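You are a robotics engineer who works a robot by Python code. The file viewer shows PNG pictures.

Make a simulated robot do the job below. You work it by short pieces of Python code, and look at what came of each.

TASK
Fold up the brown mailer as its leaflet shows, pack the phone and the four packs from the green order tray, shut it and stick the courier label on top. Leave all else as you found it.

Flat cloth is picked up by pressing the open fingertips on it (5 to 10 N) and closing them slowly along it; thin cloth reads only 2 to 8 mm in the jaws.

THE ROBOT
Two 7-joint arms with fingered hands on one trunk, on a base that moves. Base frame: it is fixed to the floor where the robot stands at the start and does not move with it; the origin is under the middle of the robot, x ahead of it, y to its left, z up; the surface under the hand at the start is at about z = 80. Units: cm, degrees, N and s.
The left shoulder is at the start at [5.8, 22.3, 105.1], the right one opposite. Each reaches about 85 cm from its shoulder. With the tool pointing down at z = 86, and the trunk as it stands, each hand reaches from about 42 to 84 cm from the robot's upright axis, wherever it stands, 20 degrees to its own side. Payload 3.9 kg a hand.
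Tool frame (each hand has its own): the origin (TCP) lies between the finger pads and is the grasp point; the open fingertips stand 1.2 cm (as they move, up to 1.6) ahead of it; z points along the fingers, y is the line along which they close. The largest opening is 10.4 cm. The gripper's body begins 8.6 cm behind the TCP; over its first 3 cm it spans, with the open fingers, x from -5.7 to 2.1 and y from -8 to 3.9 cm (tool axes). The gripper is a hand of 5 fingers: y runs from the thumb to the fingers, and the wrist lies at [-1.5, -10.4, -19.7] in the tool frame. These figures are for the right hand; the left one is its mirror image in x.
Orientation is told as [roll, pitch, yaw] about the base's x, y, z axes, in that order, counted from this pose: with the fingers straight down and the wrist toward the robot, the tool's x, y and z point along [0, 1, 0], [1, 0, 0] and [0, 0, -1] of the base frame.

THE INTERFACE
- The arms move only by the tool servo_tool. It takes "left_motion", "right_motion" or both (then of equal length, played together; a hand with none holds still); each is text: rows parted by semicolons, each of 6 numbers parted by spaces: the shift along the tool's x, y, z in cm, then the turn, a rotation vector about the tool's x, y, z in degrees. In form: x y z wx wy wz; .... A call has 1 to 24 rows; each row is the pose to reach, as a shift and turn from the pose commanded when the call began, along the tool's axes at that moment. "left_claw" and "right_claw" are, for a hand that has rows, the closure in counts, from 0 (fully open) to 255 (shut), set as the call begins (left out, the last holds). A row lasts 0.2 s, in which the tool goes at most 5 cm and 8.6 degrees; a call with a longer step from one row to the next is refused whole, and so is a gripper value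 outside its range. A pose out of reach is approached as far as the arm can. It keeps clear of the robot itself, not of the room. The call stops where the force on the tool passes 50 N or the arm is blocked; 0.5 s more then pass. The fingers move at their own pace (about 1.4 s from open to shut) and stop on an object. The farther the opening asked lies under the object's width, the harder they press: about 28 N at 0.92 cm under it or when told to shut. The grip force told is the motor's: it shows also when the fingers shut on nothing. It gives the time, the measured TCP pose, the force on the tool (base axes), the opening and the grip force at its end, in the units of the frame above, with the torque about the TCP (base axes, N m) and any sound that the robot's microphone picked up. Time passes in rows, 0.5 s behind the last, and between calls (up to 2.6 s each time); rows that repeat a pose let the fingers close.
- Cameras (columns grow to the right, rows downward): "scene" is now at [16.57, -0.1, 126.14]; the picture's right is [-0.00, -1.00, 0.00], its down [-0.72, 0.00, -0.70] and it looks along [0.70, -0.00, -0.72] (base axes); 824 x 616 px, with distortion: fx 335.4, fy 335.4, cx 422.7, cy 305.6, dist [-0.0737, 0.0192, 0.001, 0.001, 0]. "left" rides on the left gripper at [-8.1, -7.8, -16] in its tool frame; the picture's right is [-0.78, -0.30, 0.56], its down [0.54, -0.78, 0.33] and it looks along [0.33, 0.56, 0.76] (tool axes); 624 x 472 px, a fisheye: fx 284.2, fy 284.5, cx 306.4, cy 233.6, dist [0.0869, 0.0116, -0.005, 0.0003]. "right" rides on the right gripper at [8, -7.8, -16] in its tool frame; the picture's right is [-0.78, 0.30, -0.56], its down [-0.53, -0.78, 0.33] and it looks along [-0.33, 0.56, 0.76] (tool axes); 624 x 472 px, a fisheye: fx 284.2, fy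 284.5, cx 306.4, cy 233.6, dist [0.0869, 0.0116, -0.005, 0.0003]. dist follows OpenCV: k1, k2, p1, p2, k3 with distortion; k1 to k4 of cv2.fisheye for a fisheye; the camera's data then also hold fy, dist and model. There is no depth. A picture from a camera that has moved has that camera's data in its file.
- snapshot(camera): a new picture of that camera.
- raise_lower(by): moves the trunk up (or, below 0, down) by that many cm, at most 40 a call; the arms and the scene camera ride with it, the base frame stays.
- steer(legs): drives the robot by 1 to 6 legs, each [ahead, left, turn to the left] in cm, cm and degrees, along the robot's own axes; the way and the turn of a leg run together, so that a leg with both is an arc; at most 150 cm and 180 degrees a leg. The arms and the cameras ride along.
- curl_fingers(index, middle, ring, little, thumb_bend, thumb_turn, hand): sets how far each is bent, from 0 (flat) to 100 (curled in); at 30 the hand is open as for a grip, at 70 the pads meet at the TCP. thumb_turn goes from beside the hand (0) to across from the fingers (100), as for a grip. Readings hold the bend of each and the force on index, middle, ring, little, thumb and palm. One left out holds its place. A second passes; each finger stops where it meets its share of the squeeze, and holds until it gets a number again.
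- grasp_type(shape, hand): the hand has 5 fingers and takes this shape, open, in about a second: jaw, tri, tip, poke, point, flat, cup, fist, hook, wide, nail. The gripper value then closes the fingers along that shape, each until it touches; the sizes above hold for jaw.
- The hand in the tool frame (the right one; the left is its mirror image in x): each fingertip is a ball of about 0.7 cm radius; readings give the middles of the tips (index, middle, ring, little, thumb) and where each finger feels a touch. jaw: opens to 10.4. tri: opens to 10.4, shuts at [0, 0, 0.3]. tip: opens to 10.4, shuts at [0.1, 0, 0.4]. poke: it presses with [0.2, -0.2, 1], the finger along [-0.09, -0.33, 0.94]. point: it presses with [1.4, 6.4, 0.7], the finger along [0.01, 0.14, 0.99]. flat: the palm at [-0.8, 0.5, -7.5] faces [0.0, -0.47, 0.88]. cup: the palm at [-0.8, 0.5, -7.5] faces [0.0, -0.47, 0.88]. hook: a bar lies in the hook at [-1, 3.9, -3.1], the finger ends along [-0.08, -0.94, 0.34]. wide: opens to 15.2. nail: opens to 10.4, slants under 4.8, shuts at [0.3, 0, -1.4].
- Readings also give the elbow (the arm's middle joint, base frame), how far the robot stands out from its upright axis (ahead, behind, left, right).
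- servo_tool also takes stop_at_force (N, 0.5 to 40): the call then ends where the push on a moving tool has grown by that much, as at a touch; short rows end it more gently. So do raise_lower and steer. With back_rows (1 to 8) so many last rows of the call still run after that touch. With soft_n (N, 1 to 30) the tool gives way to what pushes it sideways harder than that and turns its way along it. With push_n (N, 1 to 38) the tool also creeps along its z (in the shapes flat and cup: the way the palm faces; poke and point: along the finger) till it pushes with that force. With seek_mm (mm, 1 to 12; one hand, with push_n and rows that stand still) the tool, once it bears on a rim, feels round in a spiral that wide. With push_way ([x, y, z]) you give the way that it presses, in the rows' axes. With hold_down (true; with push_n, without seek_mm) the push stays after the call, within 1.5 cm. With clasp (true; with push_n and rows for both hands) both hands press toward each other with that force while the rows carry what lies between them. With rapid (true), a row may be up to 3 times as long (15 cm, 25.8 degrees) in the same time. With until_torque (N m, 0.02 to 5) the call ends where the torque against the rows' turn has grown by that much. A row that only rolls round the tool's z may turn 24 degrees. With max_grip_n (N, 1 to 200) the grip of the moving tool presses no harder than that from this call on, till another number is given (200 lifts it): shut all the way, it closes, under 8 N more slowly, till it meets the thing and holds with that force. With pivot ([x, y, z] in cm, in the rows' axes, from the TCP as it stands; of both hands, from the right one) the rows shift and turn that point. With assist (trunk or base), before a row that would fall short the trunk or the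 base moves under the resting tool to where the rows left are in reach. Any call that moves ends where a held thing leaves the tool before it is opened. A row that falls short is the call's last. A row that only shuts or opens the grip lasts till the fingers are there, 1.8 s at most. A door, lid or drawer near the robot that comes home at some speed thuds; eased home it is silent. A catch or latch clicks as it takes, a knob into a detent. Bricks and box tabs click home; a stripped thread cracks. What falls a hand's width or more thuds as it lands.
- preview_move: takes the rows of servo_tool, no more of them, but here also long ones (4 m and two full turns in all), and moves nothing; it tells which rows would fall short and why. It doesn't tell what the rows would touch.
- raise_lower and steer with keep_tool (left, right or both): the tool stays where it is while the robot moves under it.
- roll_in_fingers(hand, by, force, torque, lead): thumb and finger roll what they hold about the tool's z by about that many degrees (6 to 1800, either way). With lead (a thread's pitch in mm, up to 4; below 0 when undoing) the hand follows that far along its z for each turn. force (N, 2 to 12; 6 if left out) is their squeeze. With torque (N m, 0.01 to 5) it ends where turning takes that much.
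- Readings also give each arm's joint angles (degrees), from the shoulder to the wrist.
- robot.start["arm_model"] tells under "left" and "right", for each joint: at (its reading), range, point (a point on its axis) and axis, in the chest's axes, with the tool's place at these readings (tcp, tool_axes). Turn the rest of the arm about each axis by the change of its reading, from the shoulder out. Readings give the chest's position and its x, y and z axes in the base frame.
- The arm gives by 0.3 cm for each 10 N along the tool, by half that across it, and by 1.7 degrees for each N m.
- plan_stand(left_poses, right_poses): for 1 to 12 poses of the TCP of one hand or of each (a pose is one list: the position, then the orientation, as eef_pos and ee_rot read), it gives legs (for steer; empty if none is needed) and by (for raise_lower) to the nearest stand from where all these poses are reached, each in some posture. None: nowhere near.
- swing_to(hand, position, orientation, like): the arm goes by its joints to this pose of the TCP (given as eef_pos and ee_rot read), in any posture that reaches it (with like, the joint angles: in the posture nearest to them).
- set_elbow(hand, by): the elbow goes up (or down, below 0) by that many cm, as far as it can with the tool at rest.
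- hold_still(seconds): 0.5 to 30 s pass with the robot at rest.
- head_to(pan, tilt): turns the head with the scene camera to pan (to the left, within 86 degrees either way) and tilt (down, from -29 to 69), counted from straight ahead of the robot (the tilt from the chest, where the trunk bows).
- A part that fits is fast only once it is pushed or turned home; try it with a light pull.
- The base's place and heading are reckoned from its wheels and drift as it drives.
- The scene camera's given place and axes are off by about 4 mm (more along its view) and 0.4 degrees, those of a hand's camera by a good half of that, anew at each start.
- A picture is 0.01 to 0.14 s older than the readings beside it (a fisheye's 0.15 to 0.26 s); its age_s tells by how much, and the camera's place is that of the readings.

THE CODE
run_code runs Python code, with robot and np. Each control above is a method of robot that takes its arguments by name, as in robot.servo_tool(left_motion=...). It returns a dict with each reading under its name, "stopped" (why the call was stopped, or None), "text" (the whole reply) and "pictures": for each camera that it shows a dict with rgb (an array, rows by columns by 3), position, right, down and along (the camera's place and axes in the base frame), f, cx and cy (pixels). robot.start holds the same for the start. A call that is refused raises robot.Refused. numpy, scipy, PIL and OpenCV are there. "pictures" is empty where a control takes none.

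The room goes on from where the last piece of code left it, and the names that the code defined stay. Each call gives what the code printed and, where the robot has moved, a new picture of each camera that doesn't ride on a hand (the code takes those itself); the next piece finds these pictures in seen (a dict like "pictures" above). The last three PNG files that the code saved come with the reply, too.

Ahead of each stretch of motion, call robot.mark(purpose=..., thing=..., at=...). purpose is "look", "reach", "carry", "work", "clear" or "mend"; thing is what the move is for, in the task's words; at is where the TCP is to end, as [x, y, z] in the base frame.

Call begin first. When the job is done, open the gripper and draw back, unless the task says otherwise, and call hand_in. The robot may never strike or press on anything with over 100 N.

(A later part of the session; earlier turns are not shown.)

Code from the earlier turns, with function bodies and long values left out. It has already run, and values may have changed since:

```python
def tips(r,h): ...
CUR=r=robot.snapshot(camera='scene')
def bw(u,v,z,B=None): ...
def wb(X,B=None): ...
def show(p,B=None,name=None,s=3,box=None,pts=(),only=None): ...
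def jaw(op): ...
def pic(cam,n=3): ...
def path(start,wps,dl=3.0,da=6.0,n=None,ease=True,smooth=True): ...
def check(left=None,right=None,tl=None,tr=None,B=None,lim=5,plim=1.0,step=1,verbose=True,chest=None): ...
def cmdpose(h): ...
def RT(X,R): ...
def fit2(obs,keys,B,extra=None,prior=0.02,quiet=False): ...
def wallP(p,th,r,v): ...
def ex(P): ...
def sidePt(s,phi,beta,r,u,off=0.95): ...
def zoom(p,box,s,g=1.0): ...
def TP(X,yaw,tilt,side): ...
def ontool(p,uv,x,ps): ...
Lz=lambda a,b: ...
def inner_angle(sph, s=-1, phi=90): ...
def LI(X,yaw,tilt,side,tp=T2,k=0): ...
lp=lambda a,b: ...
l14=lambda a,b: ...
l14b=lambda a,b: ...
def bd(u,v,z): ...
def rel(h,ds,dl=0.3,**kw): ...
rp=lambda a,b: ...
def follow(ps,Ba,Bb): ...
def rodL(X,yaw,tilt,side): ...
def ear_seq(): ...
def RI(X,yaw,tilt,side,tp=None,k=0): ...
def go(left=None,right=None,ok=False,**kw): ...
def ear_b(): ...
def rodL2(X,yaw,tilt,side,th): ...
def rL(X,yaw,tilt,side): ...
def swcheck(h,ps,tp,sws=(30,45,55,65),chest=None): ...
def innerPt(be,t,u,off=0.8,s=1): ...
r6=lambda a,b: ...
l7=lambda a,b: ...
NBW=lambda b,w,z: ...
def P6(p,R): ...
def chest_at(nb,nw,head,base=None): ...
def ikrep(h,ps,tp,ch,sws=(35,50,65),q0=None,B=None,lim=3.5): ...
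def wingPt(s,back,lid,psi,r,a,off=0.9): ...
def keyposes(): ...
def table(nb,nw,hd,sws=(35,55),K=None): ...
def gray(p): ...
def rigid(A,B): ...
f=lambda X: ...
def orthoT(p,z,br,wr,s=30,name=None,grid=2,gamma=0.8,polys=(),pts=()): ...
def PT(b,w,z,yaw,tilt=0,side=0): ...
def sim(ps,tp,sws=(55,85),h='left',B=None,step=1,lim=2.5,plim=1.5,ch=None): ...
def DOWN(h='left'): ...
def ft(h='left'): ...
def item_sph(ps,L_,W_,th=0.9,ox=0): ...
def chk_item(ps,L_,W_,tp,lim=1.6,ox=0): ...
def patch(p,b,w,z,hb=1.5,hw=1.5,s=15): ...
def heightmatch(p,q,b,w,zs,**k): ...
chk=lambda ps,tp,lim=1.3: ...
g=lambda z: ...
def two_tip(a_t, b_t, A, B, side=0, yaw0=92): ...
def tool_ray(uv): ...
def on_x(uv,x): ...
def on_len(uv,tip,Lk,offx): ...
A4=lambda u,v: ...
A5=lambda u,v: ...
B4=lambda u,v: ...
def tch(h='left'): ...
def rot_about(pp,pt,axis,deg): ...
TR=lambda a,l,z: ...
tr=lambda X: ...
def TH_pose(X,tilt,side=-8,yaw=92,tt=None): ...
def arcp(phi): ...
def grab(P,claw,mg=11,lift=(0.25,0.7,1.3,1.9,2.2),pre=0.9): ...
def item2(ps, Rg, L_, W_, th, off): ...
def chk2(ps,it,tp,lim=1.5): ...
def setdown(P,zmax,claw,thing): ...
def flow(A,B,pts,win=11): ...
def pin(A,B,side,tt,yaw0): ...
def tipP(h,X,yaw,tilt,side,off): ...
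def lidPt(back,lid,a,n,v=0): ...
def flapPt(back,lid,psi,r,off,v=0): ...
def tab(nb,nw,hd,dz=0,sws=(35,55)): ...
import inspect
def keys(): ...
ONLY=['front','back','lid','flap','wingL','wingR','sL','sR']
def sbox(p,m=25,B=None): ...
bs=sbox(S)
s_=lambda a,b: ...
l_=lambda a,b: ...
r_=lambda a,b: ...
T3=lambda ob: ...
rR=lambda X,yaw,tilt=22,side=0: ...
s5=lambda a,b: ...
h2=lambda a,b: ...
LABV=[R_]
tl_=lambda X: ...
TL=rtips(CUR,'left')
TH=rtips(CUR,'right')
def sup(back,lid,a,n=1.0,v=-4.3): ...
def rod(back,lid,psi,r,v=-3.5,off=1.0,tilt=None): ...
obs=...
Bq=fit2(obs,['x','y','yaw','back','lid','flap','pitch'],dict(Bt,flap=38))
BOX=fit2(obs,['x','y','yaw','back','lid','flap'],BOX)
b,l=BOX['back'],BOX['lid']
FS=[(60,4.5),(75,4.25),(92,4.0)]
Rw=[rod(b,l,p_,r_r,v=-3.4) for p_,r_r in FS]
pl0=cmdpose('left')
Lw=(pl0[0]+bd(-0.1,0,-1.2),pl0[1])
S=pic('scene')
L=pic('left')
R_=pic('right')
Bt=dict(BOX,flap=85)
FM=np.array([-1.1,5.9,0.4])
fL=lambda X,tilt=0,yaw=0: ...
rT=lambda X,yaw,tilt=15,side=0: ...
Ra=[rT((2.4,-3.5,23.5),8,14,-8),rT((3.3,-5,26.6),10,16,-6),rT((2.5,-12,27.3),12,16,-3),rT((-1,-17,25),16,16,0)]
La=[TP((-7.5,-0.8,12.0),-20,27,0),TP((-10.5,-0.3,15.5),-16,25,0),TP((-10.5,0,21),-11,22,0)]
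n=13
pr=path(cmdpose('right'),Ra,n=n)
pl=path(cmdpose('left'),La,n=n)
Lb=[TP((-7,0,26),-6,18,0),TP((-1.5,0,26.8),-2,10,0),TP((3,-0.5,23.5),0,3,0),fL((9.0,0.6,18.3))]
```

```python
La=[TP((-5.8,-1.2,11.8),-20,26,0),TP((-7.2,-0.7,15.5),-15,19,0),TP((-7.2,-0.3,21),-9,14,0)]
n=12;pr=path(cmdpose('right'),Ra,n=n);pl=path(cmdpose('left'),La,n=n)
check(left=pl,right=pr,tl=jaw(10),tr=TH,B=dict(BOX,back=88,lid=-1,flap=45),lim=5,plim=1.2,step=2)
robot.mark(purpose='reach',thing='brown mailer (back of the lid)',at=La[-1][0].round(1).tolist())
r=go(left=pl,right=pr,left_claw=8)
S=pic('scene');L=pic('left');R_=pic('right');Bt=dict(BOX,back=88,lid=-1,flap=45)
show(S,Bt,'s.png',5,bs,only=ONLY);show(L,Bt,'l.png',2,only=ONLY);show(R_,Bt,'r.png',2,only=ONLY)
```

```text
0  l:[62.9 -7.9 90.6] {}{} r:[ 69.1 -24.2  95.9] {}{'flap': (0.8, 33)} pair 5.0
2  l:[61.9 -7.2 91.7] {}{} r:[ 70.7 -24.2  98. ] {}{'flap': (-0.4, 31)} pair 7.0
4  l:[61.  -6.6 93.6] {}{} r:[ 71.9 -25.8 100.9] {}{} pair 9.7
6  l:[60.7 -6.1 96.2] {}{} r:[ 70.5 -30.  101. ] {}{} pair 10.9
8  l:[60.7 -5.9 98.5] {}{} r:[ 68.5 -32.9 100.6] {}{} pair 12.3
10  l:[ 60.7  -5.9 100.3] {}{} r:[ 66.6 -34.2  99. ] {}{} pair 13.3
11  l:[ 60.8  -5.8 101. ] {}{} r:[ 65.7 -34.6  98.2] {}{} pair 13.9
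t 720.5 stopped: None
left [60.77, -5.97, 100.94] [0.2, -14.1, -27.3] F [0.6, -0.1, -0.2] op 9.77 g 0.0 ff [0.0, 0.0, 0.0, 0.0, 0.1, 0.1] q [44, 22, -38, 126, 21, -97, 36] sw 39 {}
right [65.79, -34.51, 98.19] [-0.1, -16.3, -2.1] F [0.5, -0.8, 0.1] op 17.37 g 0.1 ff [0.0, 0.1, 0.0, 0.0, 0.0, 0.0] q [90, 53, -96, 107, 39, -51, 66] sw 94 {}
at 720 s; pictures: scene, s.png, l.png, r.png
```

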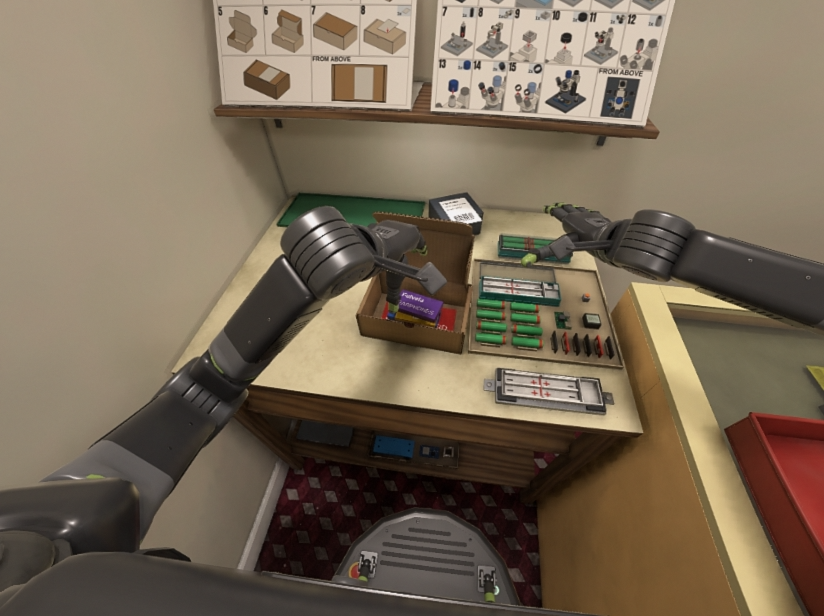

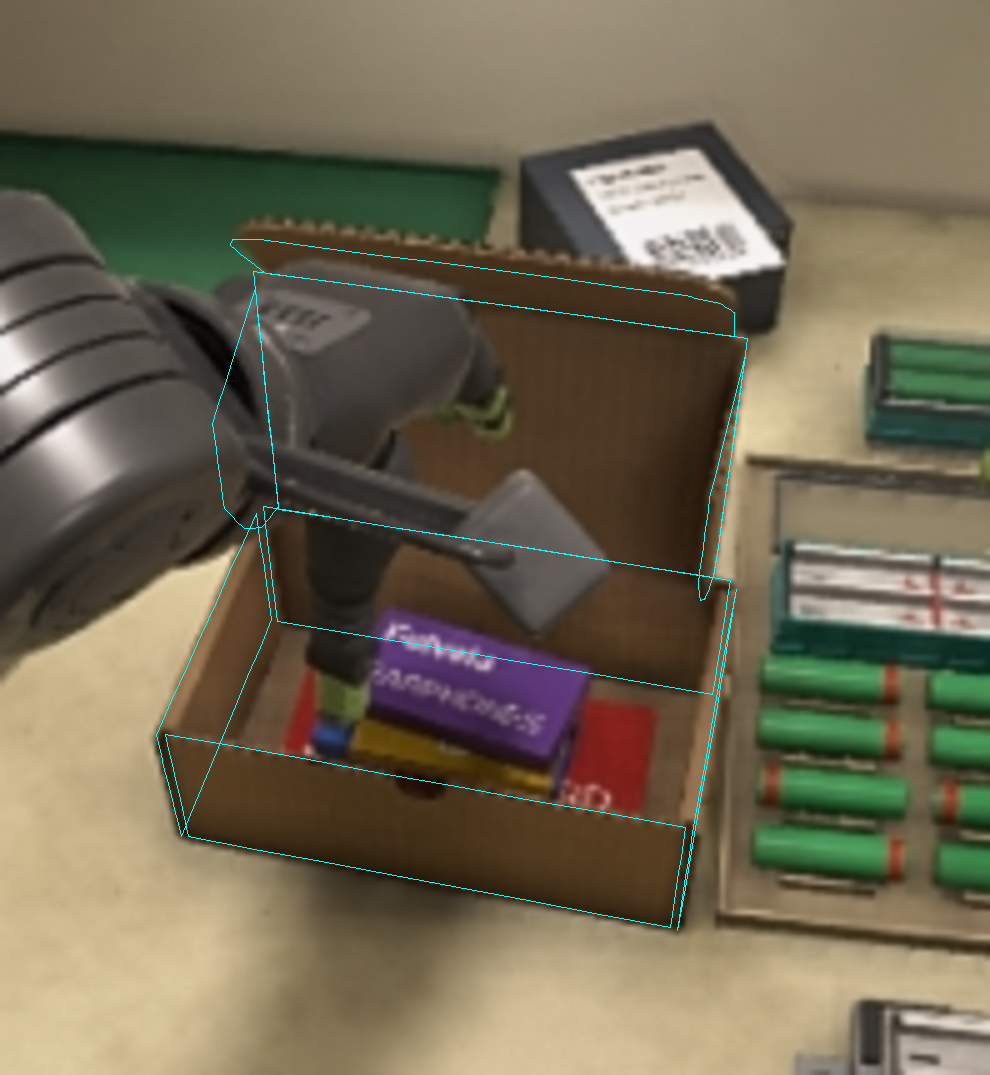

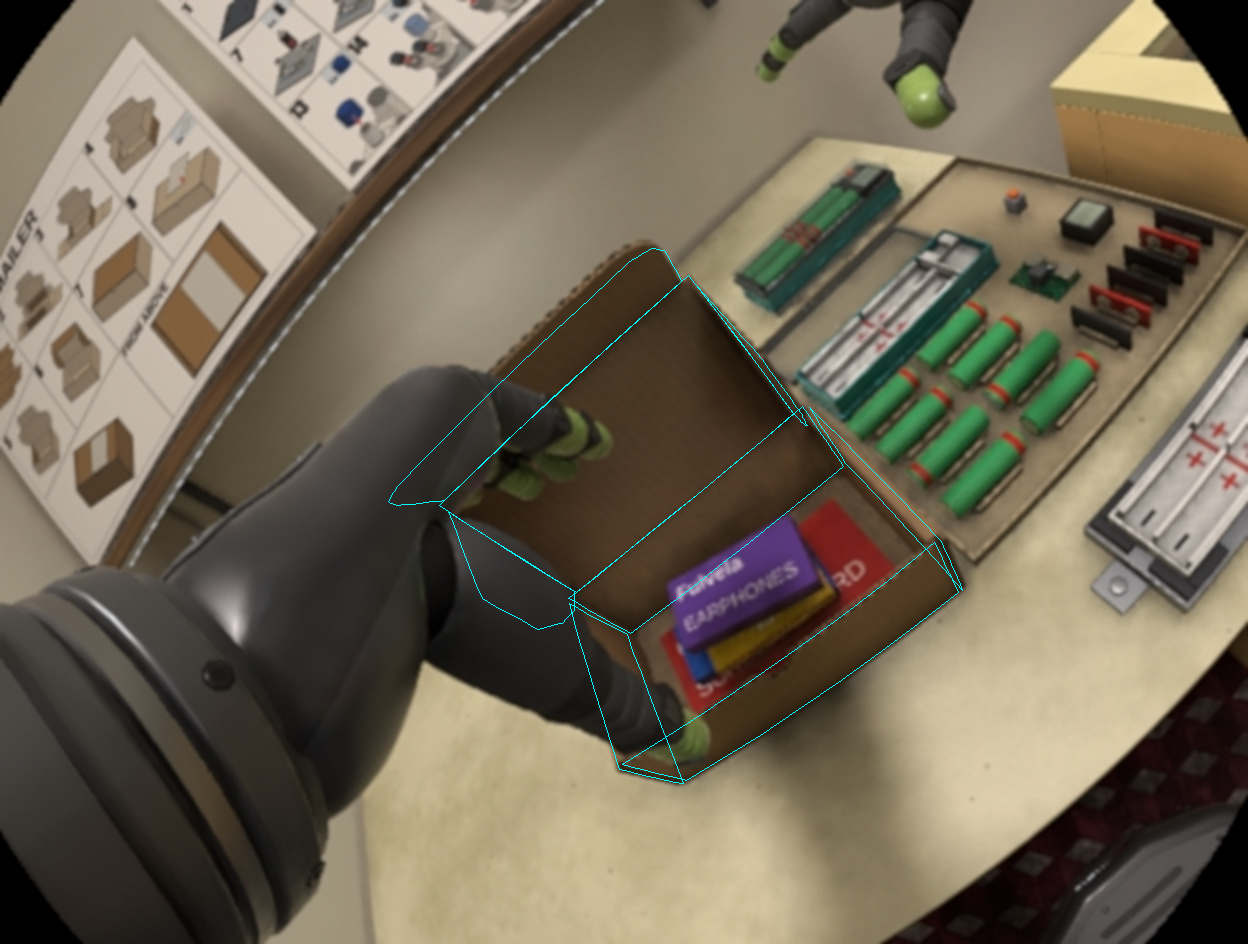

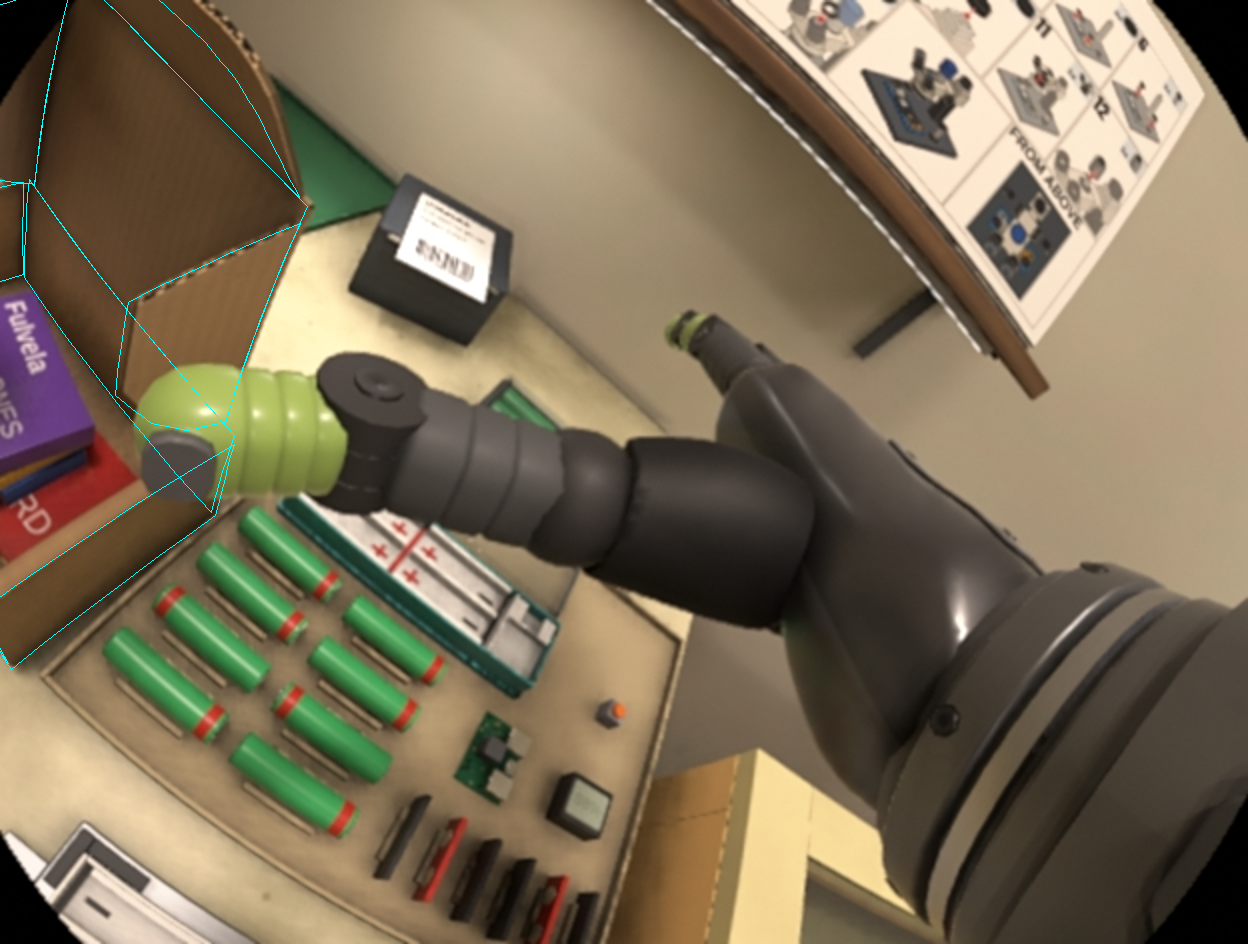

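```python
LABV.append(R_)
obs=[(S,s5(748,338),'lid',3),(S,s5(684,827),'front',3),(S,s5(678,928),'base',0),(S,s5(167,735),'front',2),(S,s5(184,835),'base',3),(S,s5(731,580),'back',3),(S,s5(262,222),'flap',4),(S,s5(700,276),'flap',5),
(L,h2(690,277),'lid',3),(L,h2(932,545),'front',3),(L,h2(961,591),'base',0),(L,h2(622,766),'front',2),(L,h2(684,782),'base',3),(L,h2(572,600),'back',2),(L,h2(630,246),'flap',5),
(R_,h2(311,207),'lid',3),(R_,h2(129,302),'wingR',4),(R_,h2(12,668),'base',0),(R_,h2(27,182),'back',2)]
BOX=fit2(obs,['x','y','yaw','back','lid','flap'],dict(Bt,flap=38))
print(lidPt(BOX['back'],BOX['lid'],12.35,0),flapPt(BOX['back'],BOX['lid'],BOX['flap'],6.3,0),CUR['left_fingertips'],CUR['right_fingertips'][4],CUR['right_bend'])
show(S,BOX,'s.png',5,bs,only=ONLY)
```

```text
{'x': 67.7, 'y': -7.85, 'yaw': -18.42, 'back': 89.38, 'lid': -3.52, 'flap': 40.12} res [[0.3, 0.1], [0.4, 0.3], [0.0, 0.3], [-0.2, -0.3], [-0.2, -0.1], [0.1, 0.8], [0.7, -0.2], [-1.9, 0.1], [-0.3, -1.3], [1.7, -1.0], [0.9, -0.8], [0.4, -1.1], [-0.5, 0.1], [-1.1, -0.4], [-5.0, 3.0], [-0.7, 0.2], [-0.2, -0.6], [0.0, 0.6], [0.1, -0.5]]
[ 7.40058514  0.         19.76734683] [ 3.6993174   0.         24.86544619] [[-0.56, 5.73, 0.36], [1.09, 5.72, 0.43], [2.79, 5.63, 0.02], [4.24, 5.71, -1.92], [0.0, -5.84, 0.23]] [10.26, -5.72, -8.94] [0.0, 0.0, 0.0, 0.0, 0.0, 6.0]
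at 720 s; pictures: s.png
```

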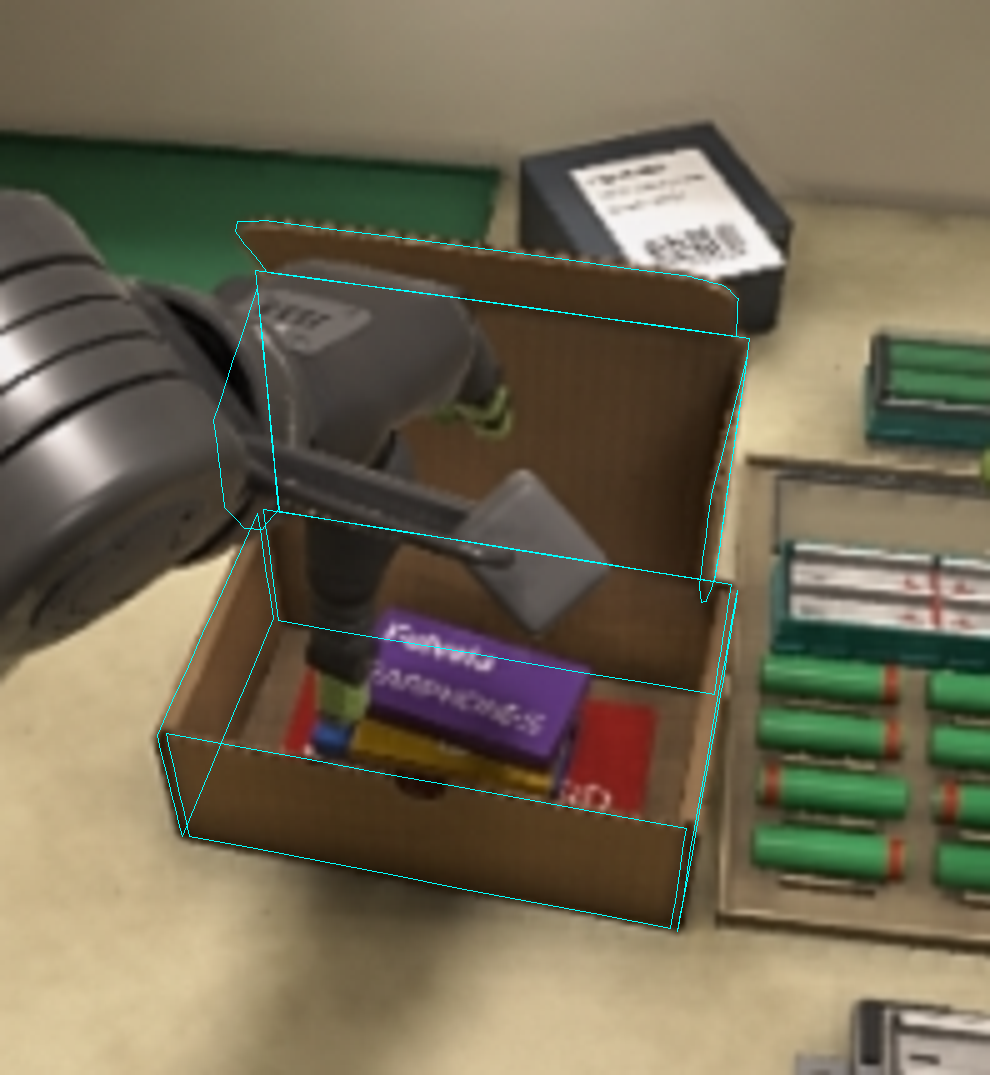

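```python
FM=np.array([-1.09,5.72,0.43])
def lidL(back,lid,a,n=-0.9,tilt=0,v=0.3): return tipP('left',lidPt(back,lid,a,n,v),0,tilt,0,FM)
b,l=BOX['back'],BOX['lid']
Lb=[TP((-6.2,-0.3,25.3),-6,14,0),TP((-2.0,-0.5,26.8),-2,10,0),TP((2.8,-0.7,24.3),0,3,0),lidL(b,l,11.1,-1.6)]
Rb=[TP((1,-23,16.5),23,27,0),TP((4,-20.5,12),30,38,0)]
n=11;pl=path(cmdpose('left'),Lb,n=n);pr=path(cmdpose('right'),Rb,n=n)
check(left=pl,right=pr,tl=jaw(10),tr=jaw(4.2),B=BOX,lim=5,plim=1.5)
robot.mark(purpose='reach',thing='brown mailer (back of the lid)',at=Lb[-1][0].round(1).tolist())
r=go(left=pl,right=pr,right_claw=150)
S=pic('scene');L=pic('left');R_=pic('right')
show(S,BOX,'s.png',5,bs,only=ONLY);show(L,BOX,'l.png',2,only=ONLY);show(R_,BOX,'r.png',2,only=ONLY)
```

```text
0  l:[ 60.9  -6.  102.4] {}{} r:[ 64.8 -33.8  98.1] {}{} pair 13.7
1  l:[ 61.1  -6.  103.9] {}{} r:[ 63.8 -33.   98. ] {}{} pair 13.1
2  l:[ 61.7  -6.2 105.2] J6:12 {}{} r:[ 62.8 -32.1  97.7] {}{} pair 12.8
3  l:[ 63.1  -6.7 106.2] J6:10 {}{} r:[ 62.  -31.1  97.3] {}{} pair 12.8
4  l:[ 65.4  -7.6 106.8] J6:10 {}{} r:[ 61.5 -30.3  96.8] {}{} pair 13.8
5  l:[ 67.9  -8.5 106.2] {}{} r:[ 61.4 -29.7  96.2] {}{} pair 15.6
6  l:[ 69.8  -9.3 104.9] {}{} r:[ 61.8 -29.3  95.3] {}{} pair 17.3
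7  l:[ 70.3  -9.5 103.5] {}{} r:[ 62.5 -28.9  94.4] {}{} pair 18.0
8  l:[ 70.4  -9.6 101.9] {}{'flap': (1.4, 7)} r:[ 63.3 -28.7  93.5] {}{} pair 17.9
9  l:[ 70.5  -9.6 100.3] {}{'lid': (0.7, 7), 'flap': (0.7, 7)} r:[ 64.2 -28.6  92.7] {}{} pair 17.2
10  l:[70.5 -9.6 98.8] {}{'lid': (0.4, 1), 'flap': (0.4, 1)} r:[ 65.  -28.6  92. ] {}{} pair 16.6
t 723.2 stopped: None
left [70.33, -9.65, 98.88] [-0.2, 0.1, -18.4] F [1.5, -0.2, 0.5] op 9.77 g 0.1 ff [0.5, 0.0, 0.0, 0.1, 0.0, 0.0] q [61, 14, -45, 92, 28, -95, 39] sw 44 {}
right [64.85, -28.82, 92.11] [0.0, -37.6, 11.3] F [-0.6, -0.1, 0.7] op 4.34 g 0.0 ff [0.1, 0.0, 0.1, 0.0, 0.1, 0.1] q [65, 54, -90, 110, -16, -35, 93] sw 91 {}
  > left_touch: [[-0.76, 4.58, -1.0], -, -, -, -]
at 723 s; pictures: scene, s.png, l.png, r.png
```

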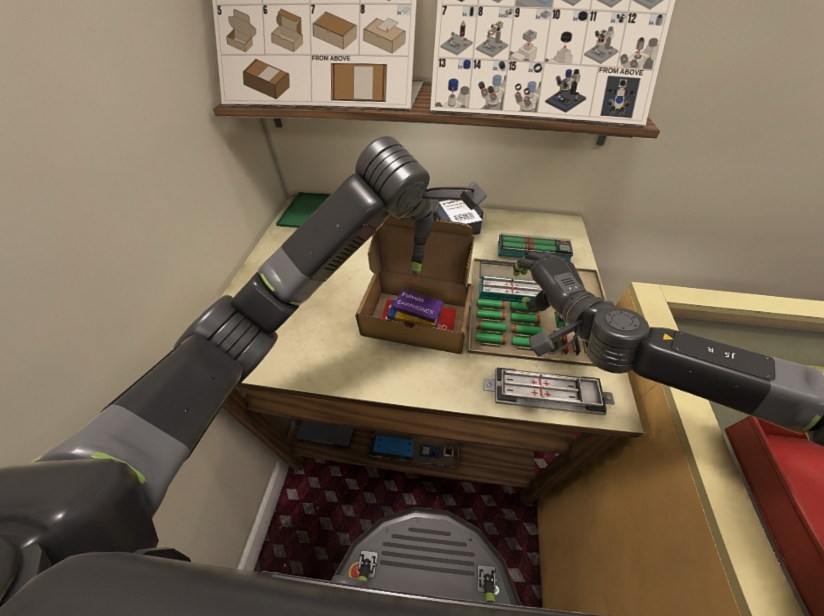

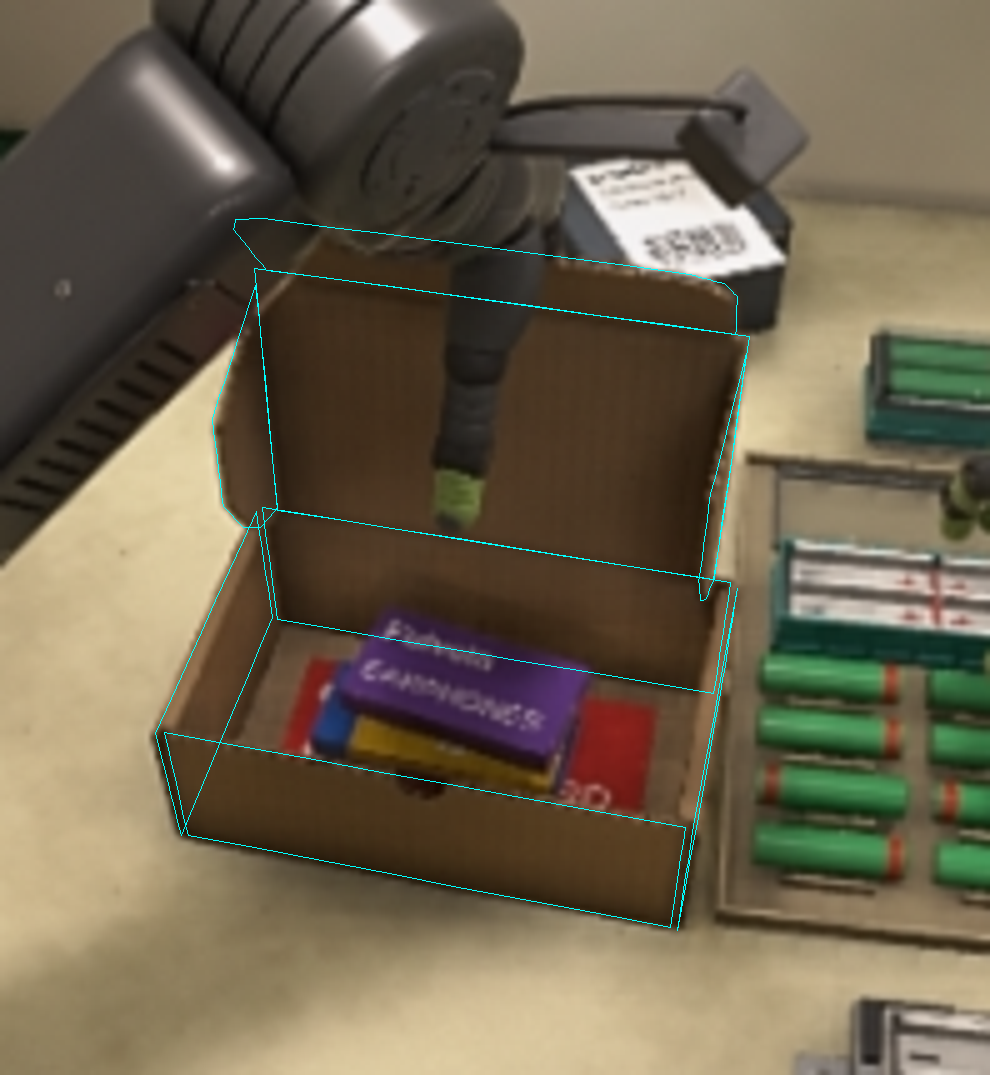

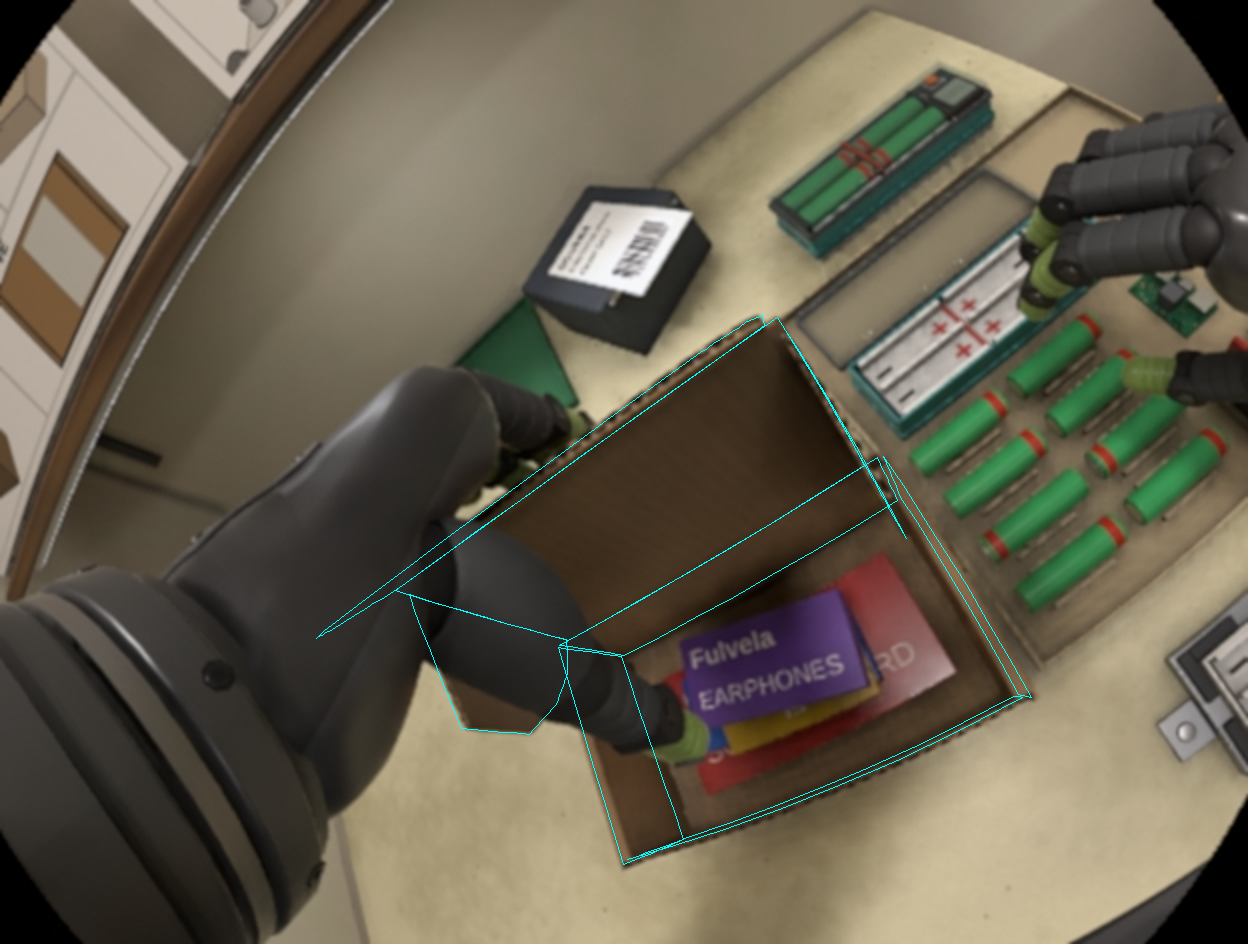

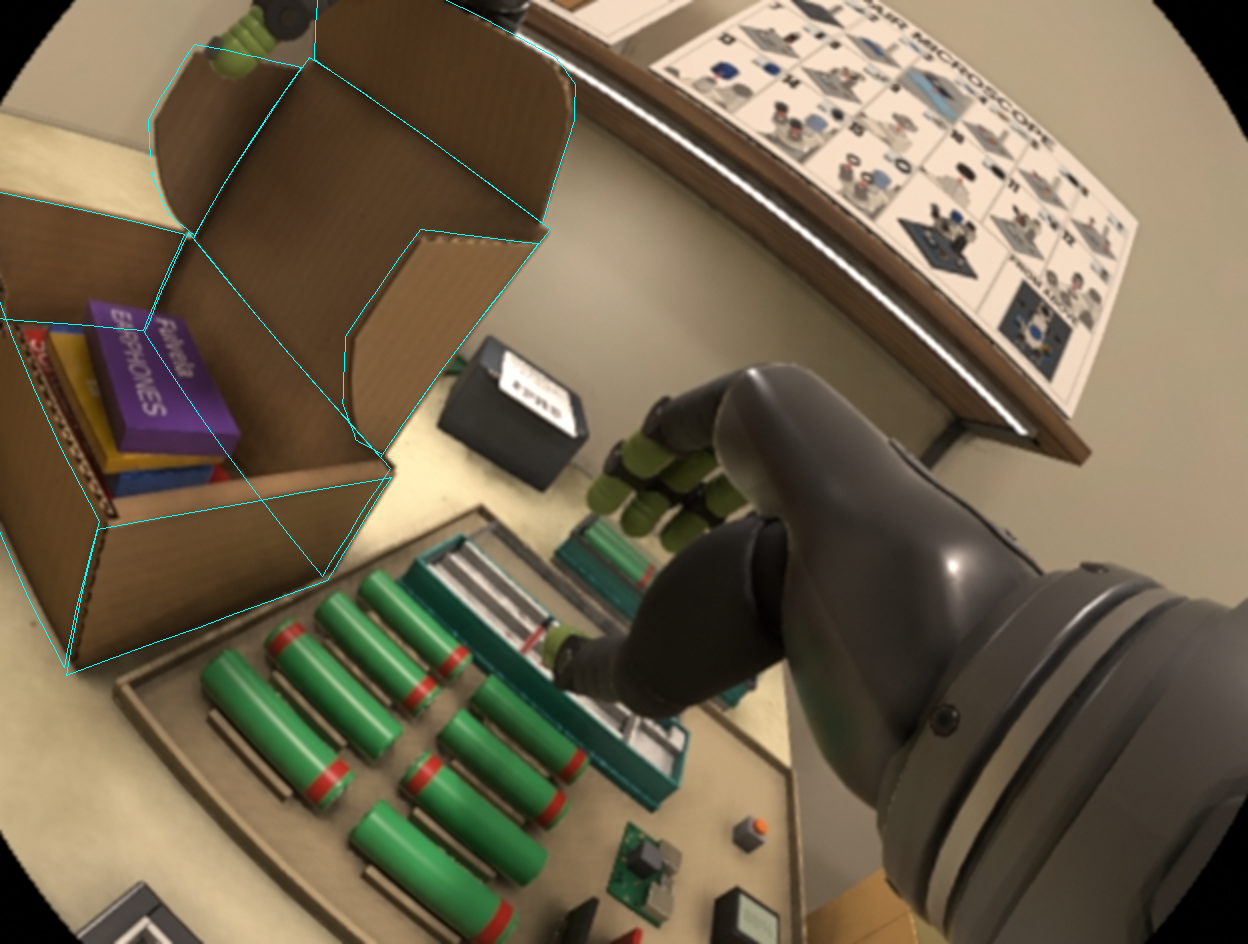

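```python
LABV+= [L]
CS_=[(90,0,10.7,-1.4,0),(90.5,8,10.3,-1.25,0),(90.5,20,9.9,-1.0,0),(90.5,35,9.65,-0.9,-3)]
Lc=[lidL(b,l,a,n_,t) for b,l,a,n_,t in CS_]
check(left=Lc,tl=jaw(10),B=[dict(BOX,back=b,lid=l) for b,l,a,n_,t in CS_],lim=5,plim=1.5)
robot.mark(purpose='work',thing='brown mailer (shut the lid)',at=Lc[-1][0].round(1).tolist())
pl=path(cmdpose('left'),Lc,dl=0.7,da=3);print(len(pl))
r=go(left=pl);print([wb(x).round(1) for x in tips(CUR,'left')])
S=pic('scene');L=pic('left');R_=pic('right');Bt=dict(BOX,back=90.5,lid=35)
show(S,Bt,'s.png',5,bs,only=ONLY);show(L,Bt,'l.png',2,only=ONLY);show(R_,Bt,'r.png',3,(0,0,330,380),only=ONLY)
```

```text
0  l:[69.5 -9.3 98.6] {}{'lid': (0.1, 2), 'flap': (0.1, 2)} pair 16.7
1  l:[67.8 -8.7 98.3] {}{'lid': (0.1, 2), 'flap': (0.1, 2)} pair 15.9
2  l:[65.7 -8.  97.5] {}{'lid': (0.2, 7), 'flap': (0.3, 2)} pair 14.7
3  l:[63.5 -7.3 96.6] {}{'lid': (0.1, 7), 'flap': (1.0, 2)} pair 14.0
14
t 726.5 stopped: None
left [63.47, -7.14, 96.62] [0.1, 3.0, -18.4] F [1.3, -1.0, 2.3] op 10.11 g 0.1 ff [2.0, 0.8, 0.0, 0.0, 0.1, 0.0] q [54, 19, -46, 107, 30, -103, 45] sw 45 {}
  > left_touch: [[-0.63, 5.17, 0.65], [1.05, 5.29, 0.72], -, -, -]
[array([ 1.5, -1.2, 16. ]), array([ 1.5,  0.5, 15.9]), array([ 1.4,  2.1, 16.3]), array([ 1.6,  3.6, 18.2]), array([-10.1,  -0.7,  16.7])]
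at 727 s; pictures: scene, s.png, l.png, r.png
```

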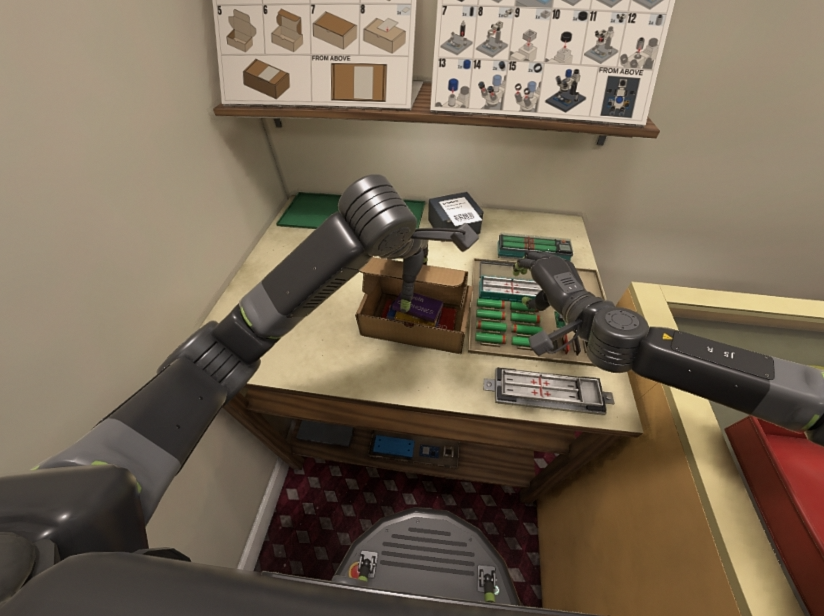

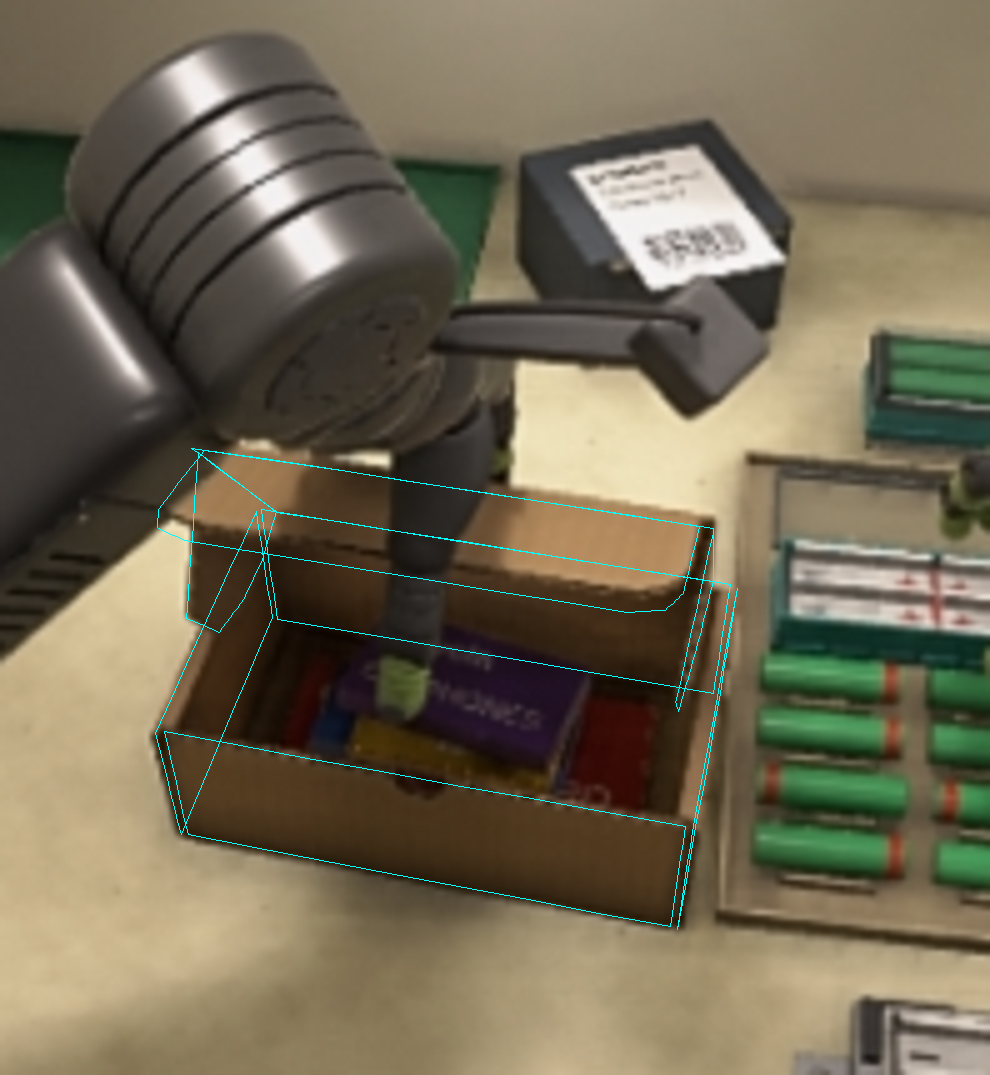

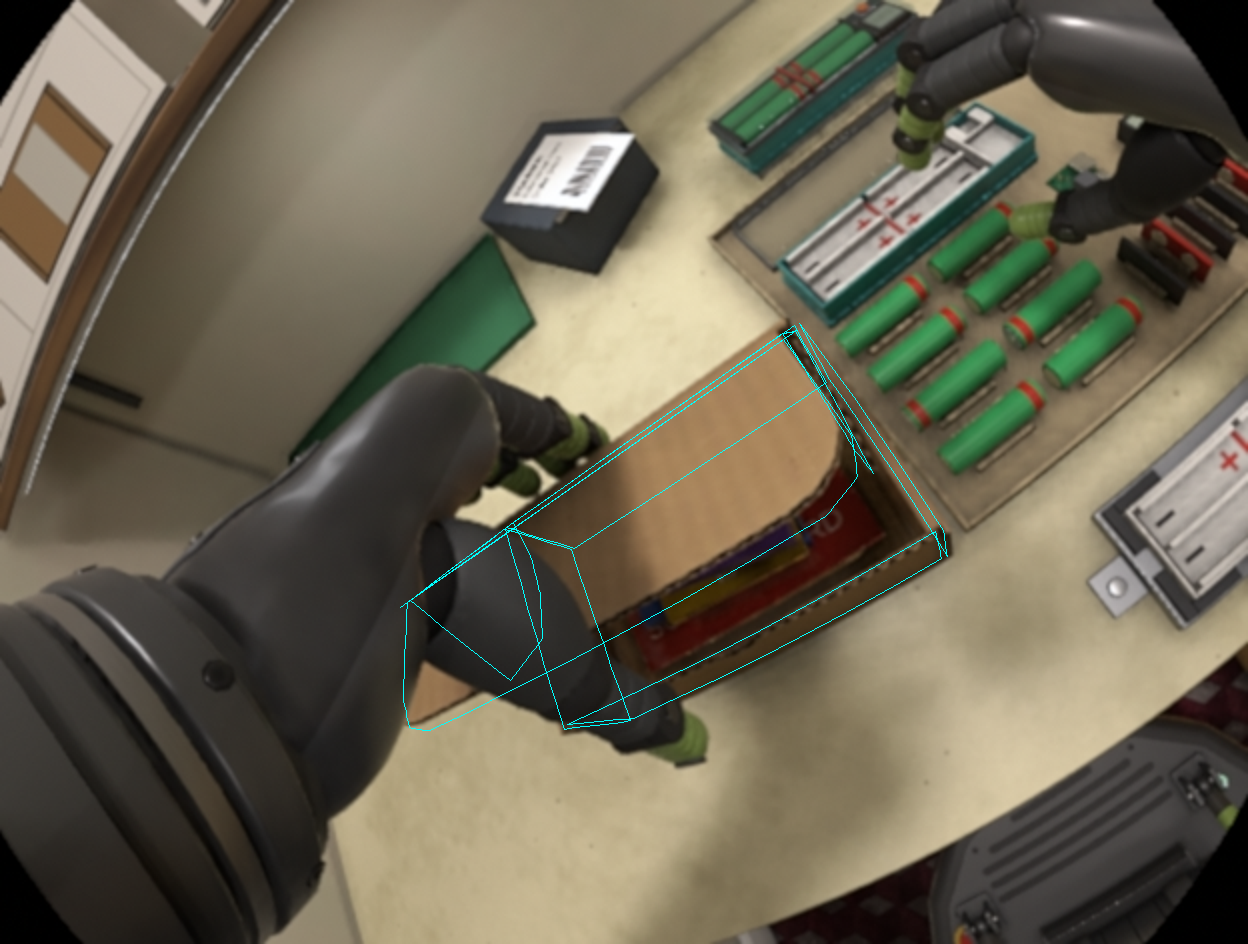

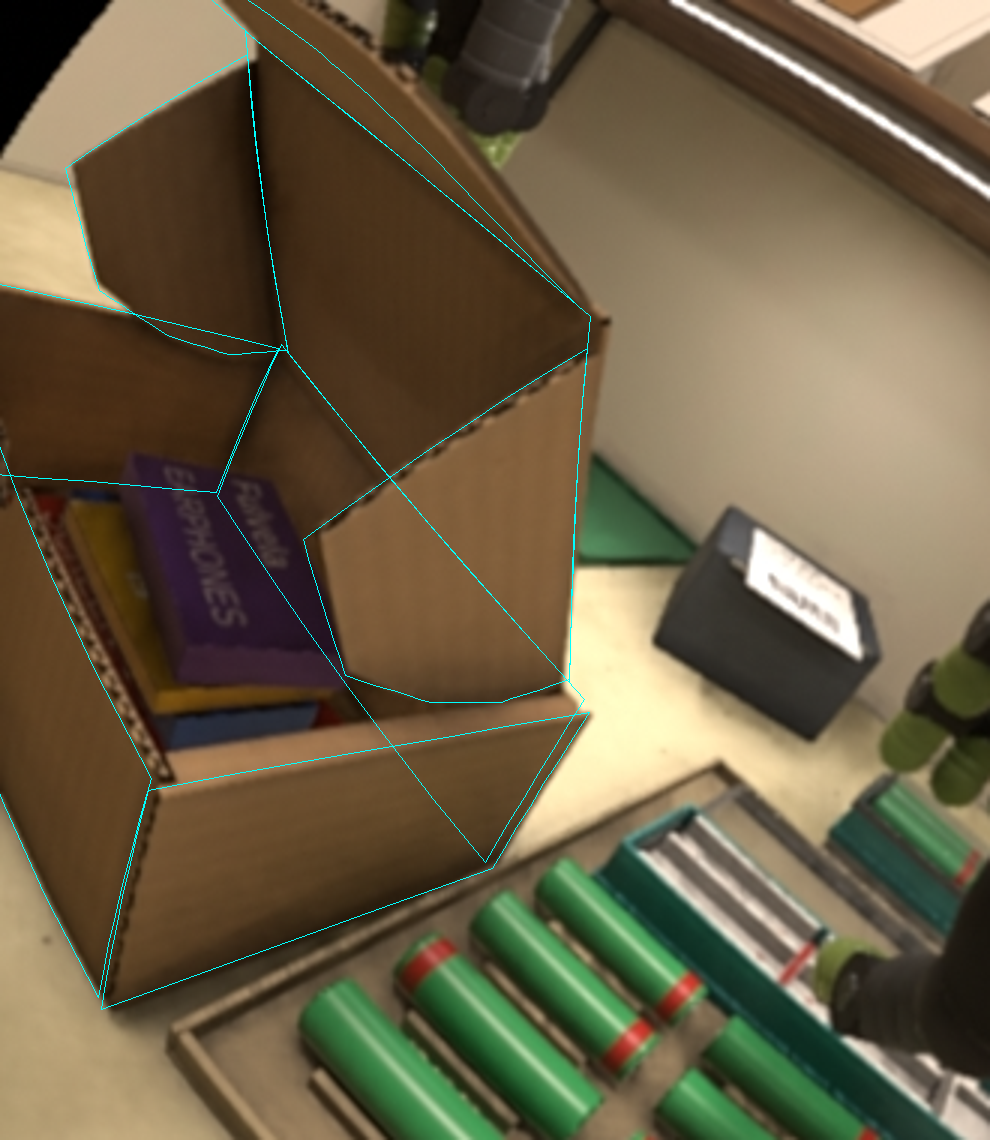

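```python
LABV.append(L)
def FT(D): # middle tip and thumb tip (right-hand convention) for a distance D between their centres
    return np.array([-1.09,D/2-0.05,0.45]),np.array([0,-D/2-0.05,0.25])
def hold(back,lid,a,tilt,D,v=0.5,n=-0.9): return tipP('left',lidPt(back,lid,a,n,v),0,tilt,0,FT(D)[0])
def flap_of(ps,D,back,lid,rad=0.95):
    T=wb(ps[0]+ps[1]@FT(D)[1]);c=lidPt(back,lid,12.35,0);d=(T-c)[[0,2]];L_=np.linalg.norm(d)
    psi=(np.degrees(np.arctan2(d[1],d[0]))%360)+np.degrees(np.arcsin(rad/L_))-back-lid
    return round(psi,1),round(np.sqrt(L_**2-rad**2),2),T.round(2),flapPt(back,lid,psi,6.3,0).round(2)
SEQ=[(90.5,45,9.7,-8,11.6),(90.5,53.5,9.9,-13,11.6),(90.5,53.5,9.9,-13,7.2),(90.5,54,9.9,0,7.2),(90.5,55,10,13,7.2),(90.5,55,10,13,5.8),(90.5,57,10.1,30,5.8),(90.5,62,10.1,38,5.8),(90.5,68,10.1,42,5.8)]
PS=[hold(*s) for s in SEQ]
for s,p_ in zip(SEQ,PS): print(s,flap_of(p_,s[4],s[0],s[1]))
sim(PS,[jaw(s[4]-1.45) for s in SEQ],sws=(45,60,75),lim=4,plim=0)
print(CUR['left_elbow'])
```

```text
(90.5, 45, 9.7, -8, 11.6) (np.float64(46.8), np.float64(8.91), array([-11.38,  -0.59,  16.7 ]), array([-8.74,  0.  , 15.86]))
(90.5, 53.5, 9.9, -13, 11.6) (np.float64(28.6), np.float64(8.94), array([-12.37,  -0.59,  16.8 ]), array([-9.87,  0.  , 15.52]))
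(90.5, 53.5, 9.9, -13, 7.2) (np.float64(34.0), np.float64(4.49), array([-8.08, -0.59, 15.81]), array([-9.92,  0.  , 14.92]))
(90.5, 54, 9.9, 0, 7.2) (np.float64(53.1), np.float64(4.61), array([-8.37, -0.59, 14.13]), array([-9.69,  0.  , 12.71]))
(90.5, 55, 10, 13, 7.2) (np.float64(69.0), np.float64(4.94), array([-8.43, -0.59, 12.43]), array([-9.01,  0.  , 10.88]))
(90.5, 55, 10, 13, 5.8) (np.float64(77.1), np.float64(3.54), array([-7.06, -0.59, 12.75]), array([-8.45,  0.  , 10.18]))
(90.5, 57, 10.1, 30, 5.8) (np.float64(94.8), np.float64(4.09), array([-6.79, -0.59, 10.91]), array([-6.98,  0.  ,  8.51]))
(90.5, 62, 10.1, 38, 5.8) (np.float64(98.2), np.float64(4.2), array([-6.87, -0.59,  9.5 ]), array([-6.67,  0.  ,  7.2 ]))
(90.5, 68, 10.1, 42, 5.8) (np.float64(96.0), np.float64(4.13), array([-7.15, -0.59,  8.26]), array([-6.81,  0.  ,  5.91]))
0 (62.2, 7.3, 96.1) d41  | 45: J6:10  | 60: J6:17  | 75: J6:27   [77, 30, -74, 106, 53, -88, 64]
1 (61.1, 7.4, 95.7) d42  | 45: J6:7  | 60: J6:15  | 75: J6:25   [77, 30, -74, 104, 58, -90, 62]
2 (63.3, 7.2, 95.2) d44  | 45: J6:10  | 60: J6:18  | 75: J6:27   [77, 28, -75, 98, 58, -88, 60]
3 (63.0, 7.2, 94.4) d40  | 45: J6:17  | 60: J6:23  | 75: J6:31   [73, 32, -76, 110, 42, -84, 67]
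4 (62.8, 7.2, 93.5) d36  | 45: J6:26  | 60: J4:26  | 75: J4:26   [67, 35, -78, 118, 23, -81, 74]
5 (63.5, 7.2, 93.7) d37  | 45: J6:26  | 60: J4:28  | 75: J4:28   [68, 34, -78, 116, 24, -81, 73]
6 (63.4, 7.2, 92.6) d35  | 45: J4:23  | 60: J4:23  | 75: J4:23   [60, 37, -83, 121, -4, -78, 83]
7 (63.0, 7.2, 91.5) d35  | 45: J4:24  | 60: J4:24  | 75: J4:24   [55, 37, -87, 120, -19, -76, 88]
8 (62.6, 7.2, 90.4) d35  | 45: J4:25  | 60: J4:25  | 75: J4:25   [53, 37, -89, 119, -28, -76, 92]
[47.2, 21.43, 100.94]
at 727 s; pictures: none, as the robot has not moved
```

```python
Lc=[hold(90.5,45,9.7,-8,11.6),hold(90.5,54.5,9.8,-13,11.6)]
robot.mark(purpose='work',thing='brown mailer (shut the lid)',at=Lc[-1][0].round(1).tolist())
pl=path(cmdpose('left'),Lc,dl=0.6,da=2.5);print(len(pl))
r=go(left=pl+[pl[-1]]*2);print([wb(x).round(1) for x in tips(CUR,'left')])
S=pic('scene');L=pic('left');R_=pic('right');Bt=dict(BOX,back=90.5,lid=53.5,flap=36)
show(S,Bt,'s.png',5,bs,only=ONLY);show(L,Bt,'l.png',2,only=ONLY);show(R_,Bt,'r.png',3,(0,0,330,380),only=ONLY)
```

```text
6
t 728.6 stopped: None
left [61.36, -6.34, 95.78] [0.2, 12.5, -18.4] F [1.18, -1.23, 1.57] op 10.17 g 0.0 ff [0.1, 2.1, 0.0, 0.0, 0.0, 0.1] q [57, 19, -47, 104, 39, -108, 47] sw 47 {}
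  > left_touch: [-, [1.14, 5.59, 1.01], -, -, -]
[array([-0.9, -1.2, 14.2]), array([-1. ,  0.5, 14.1]), array([-1. ,  2.2, 14.6]), array([-0.5,  3.7, 16.4]), array([-12.2,  -0.6,  16.8])]
at 729 s; pictures: scene, s.png, l.png, r.png
```

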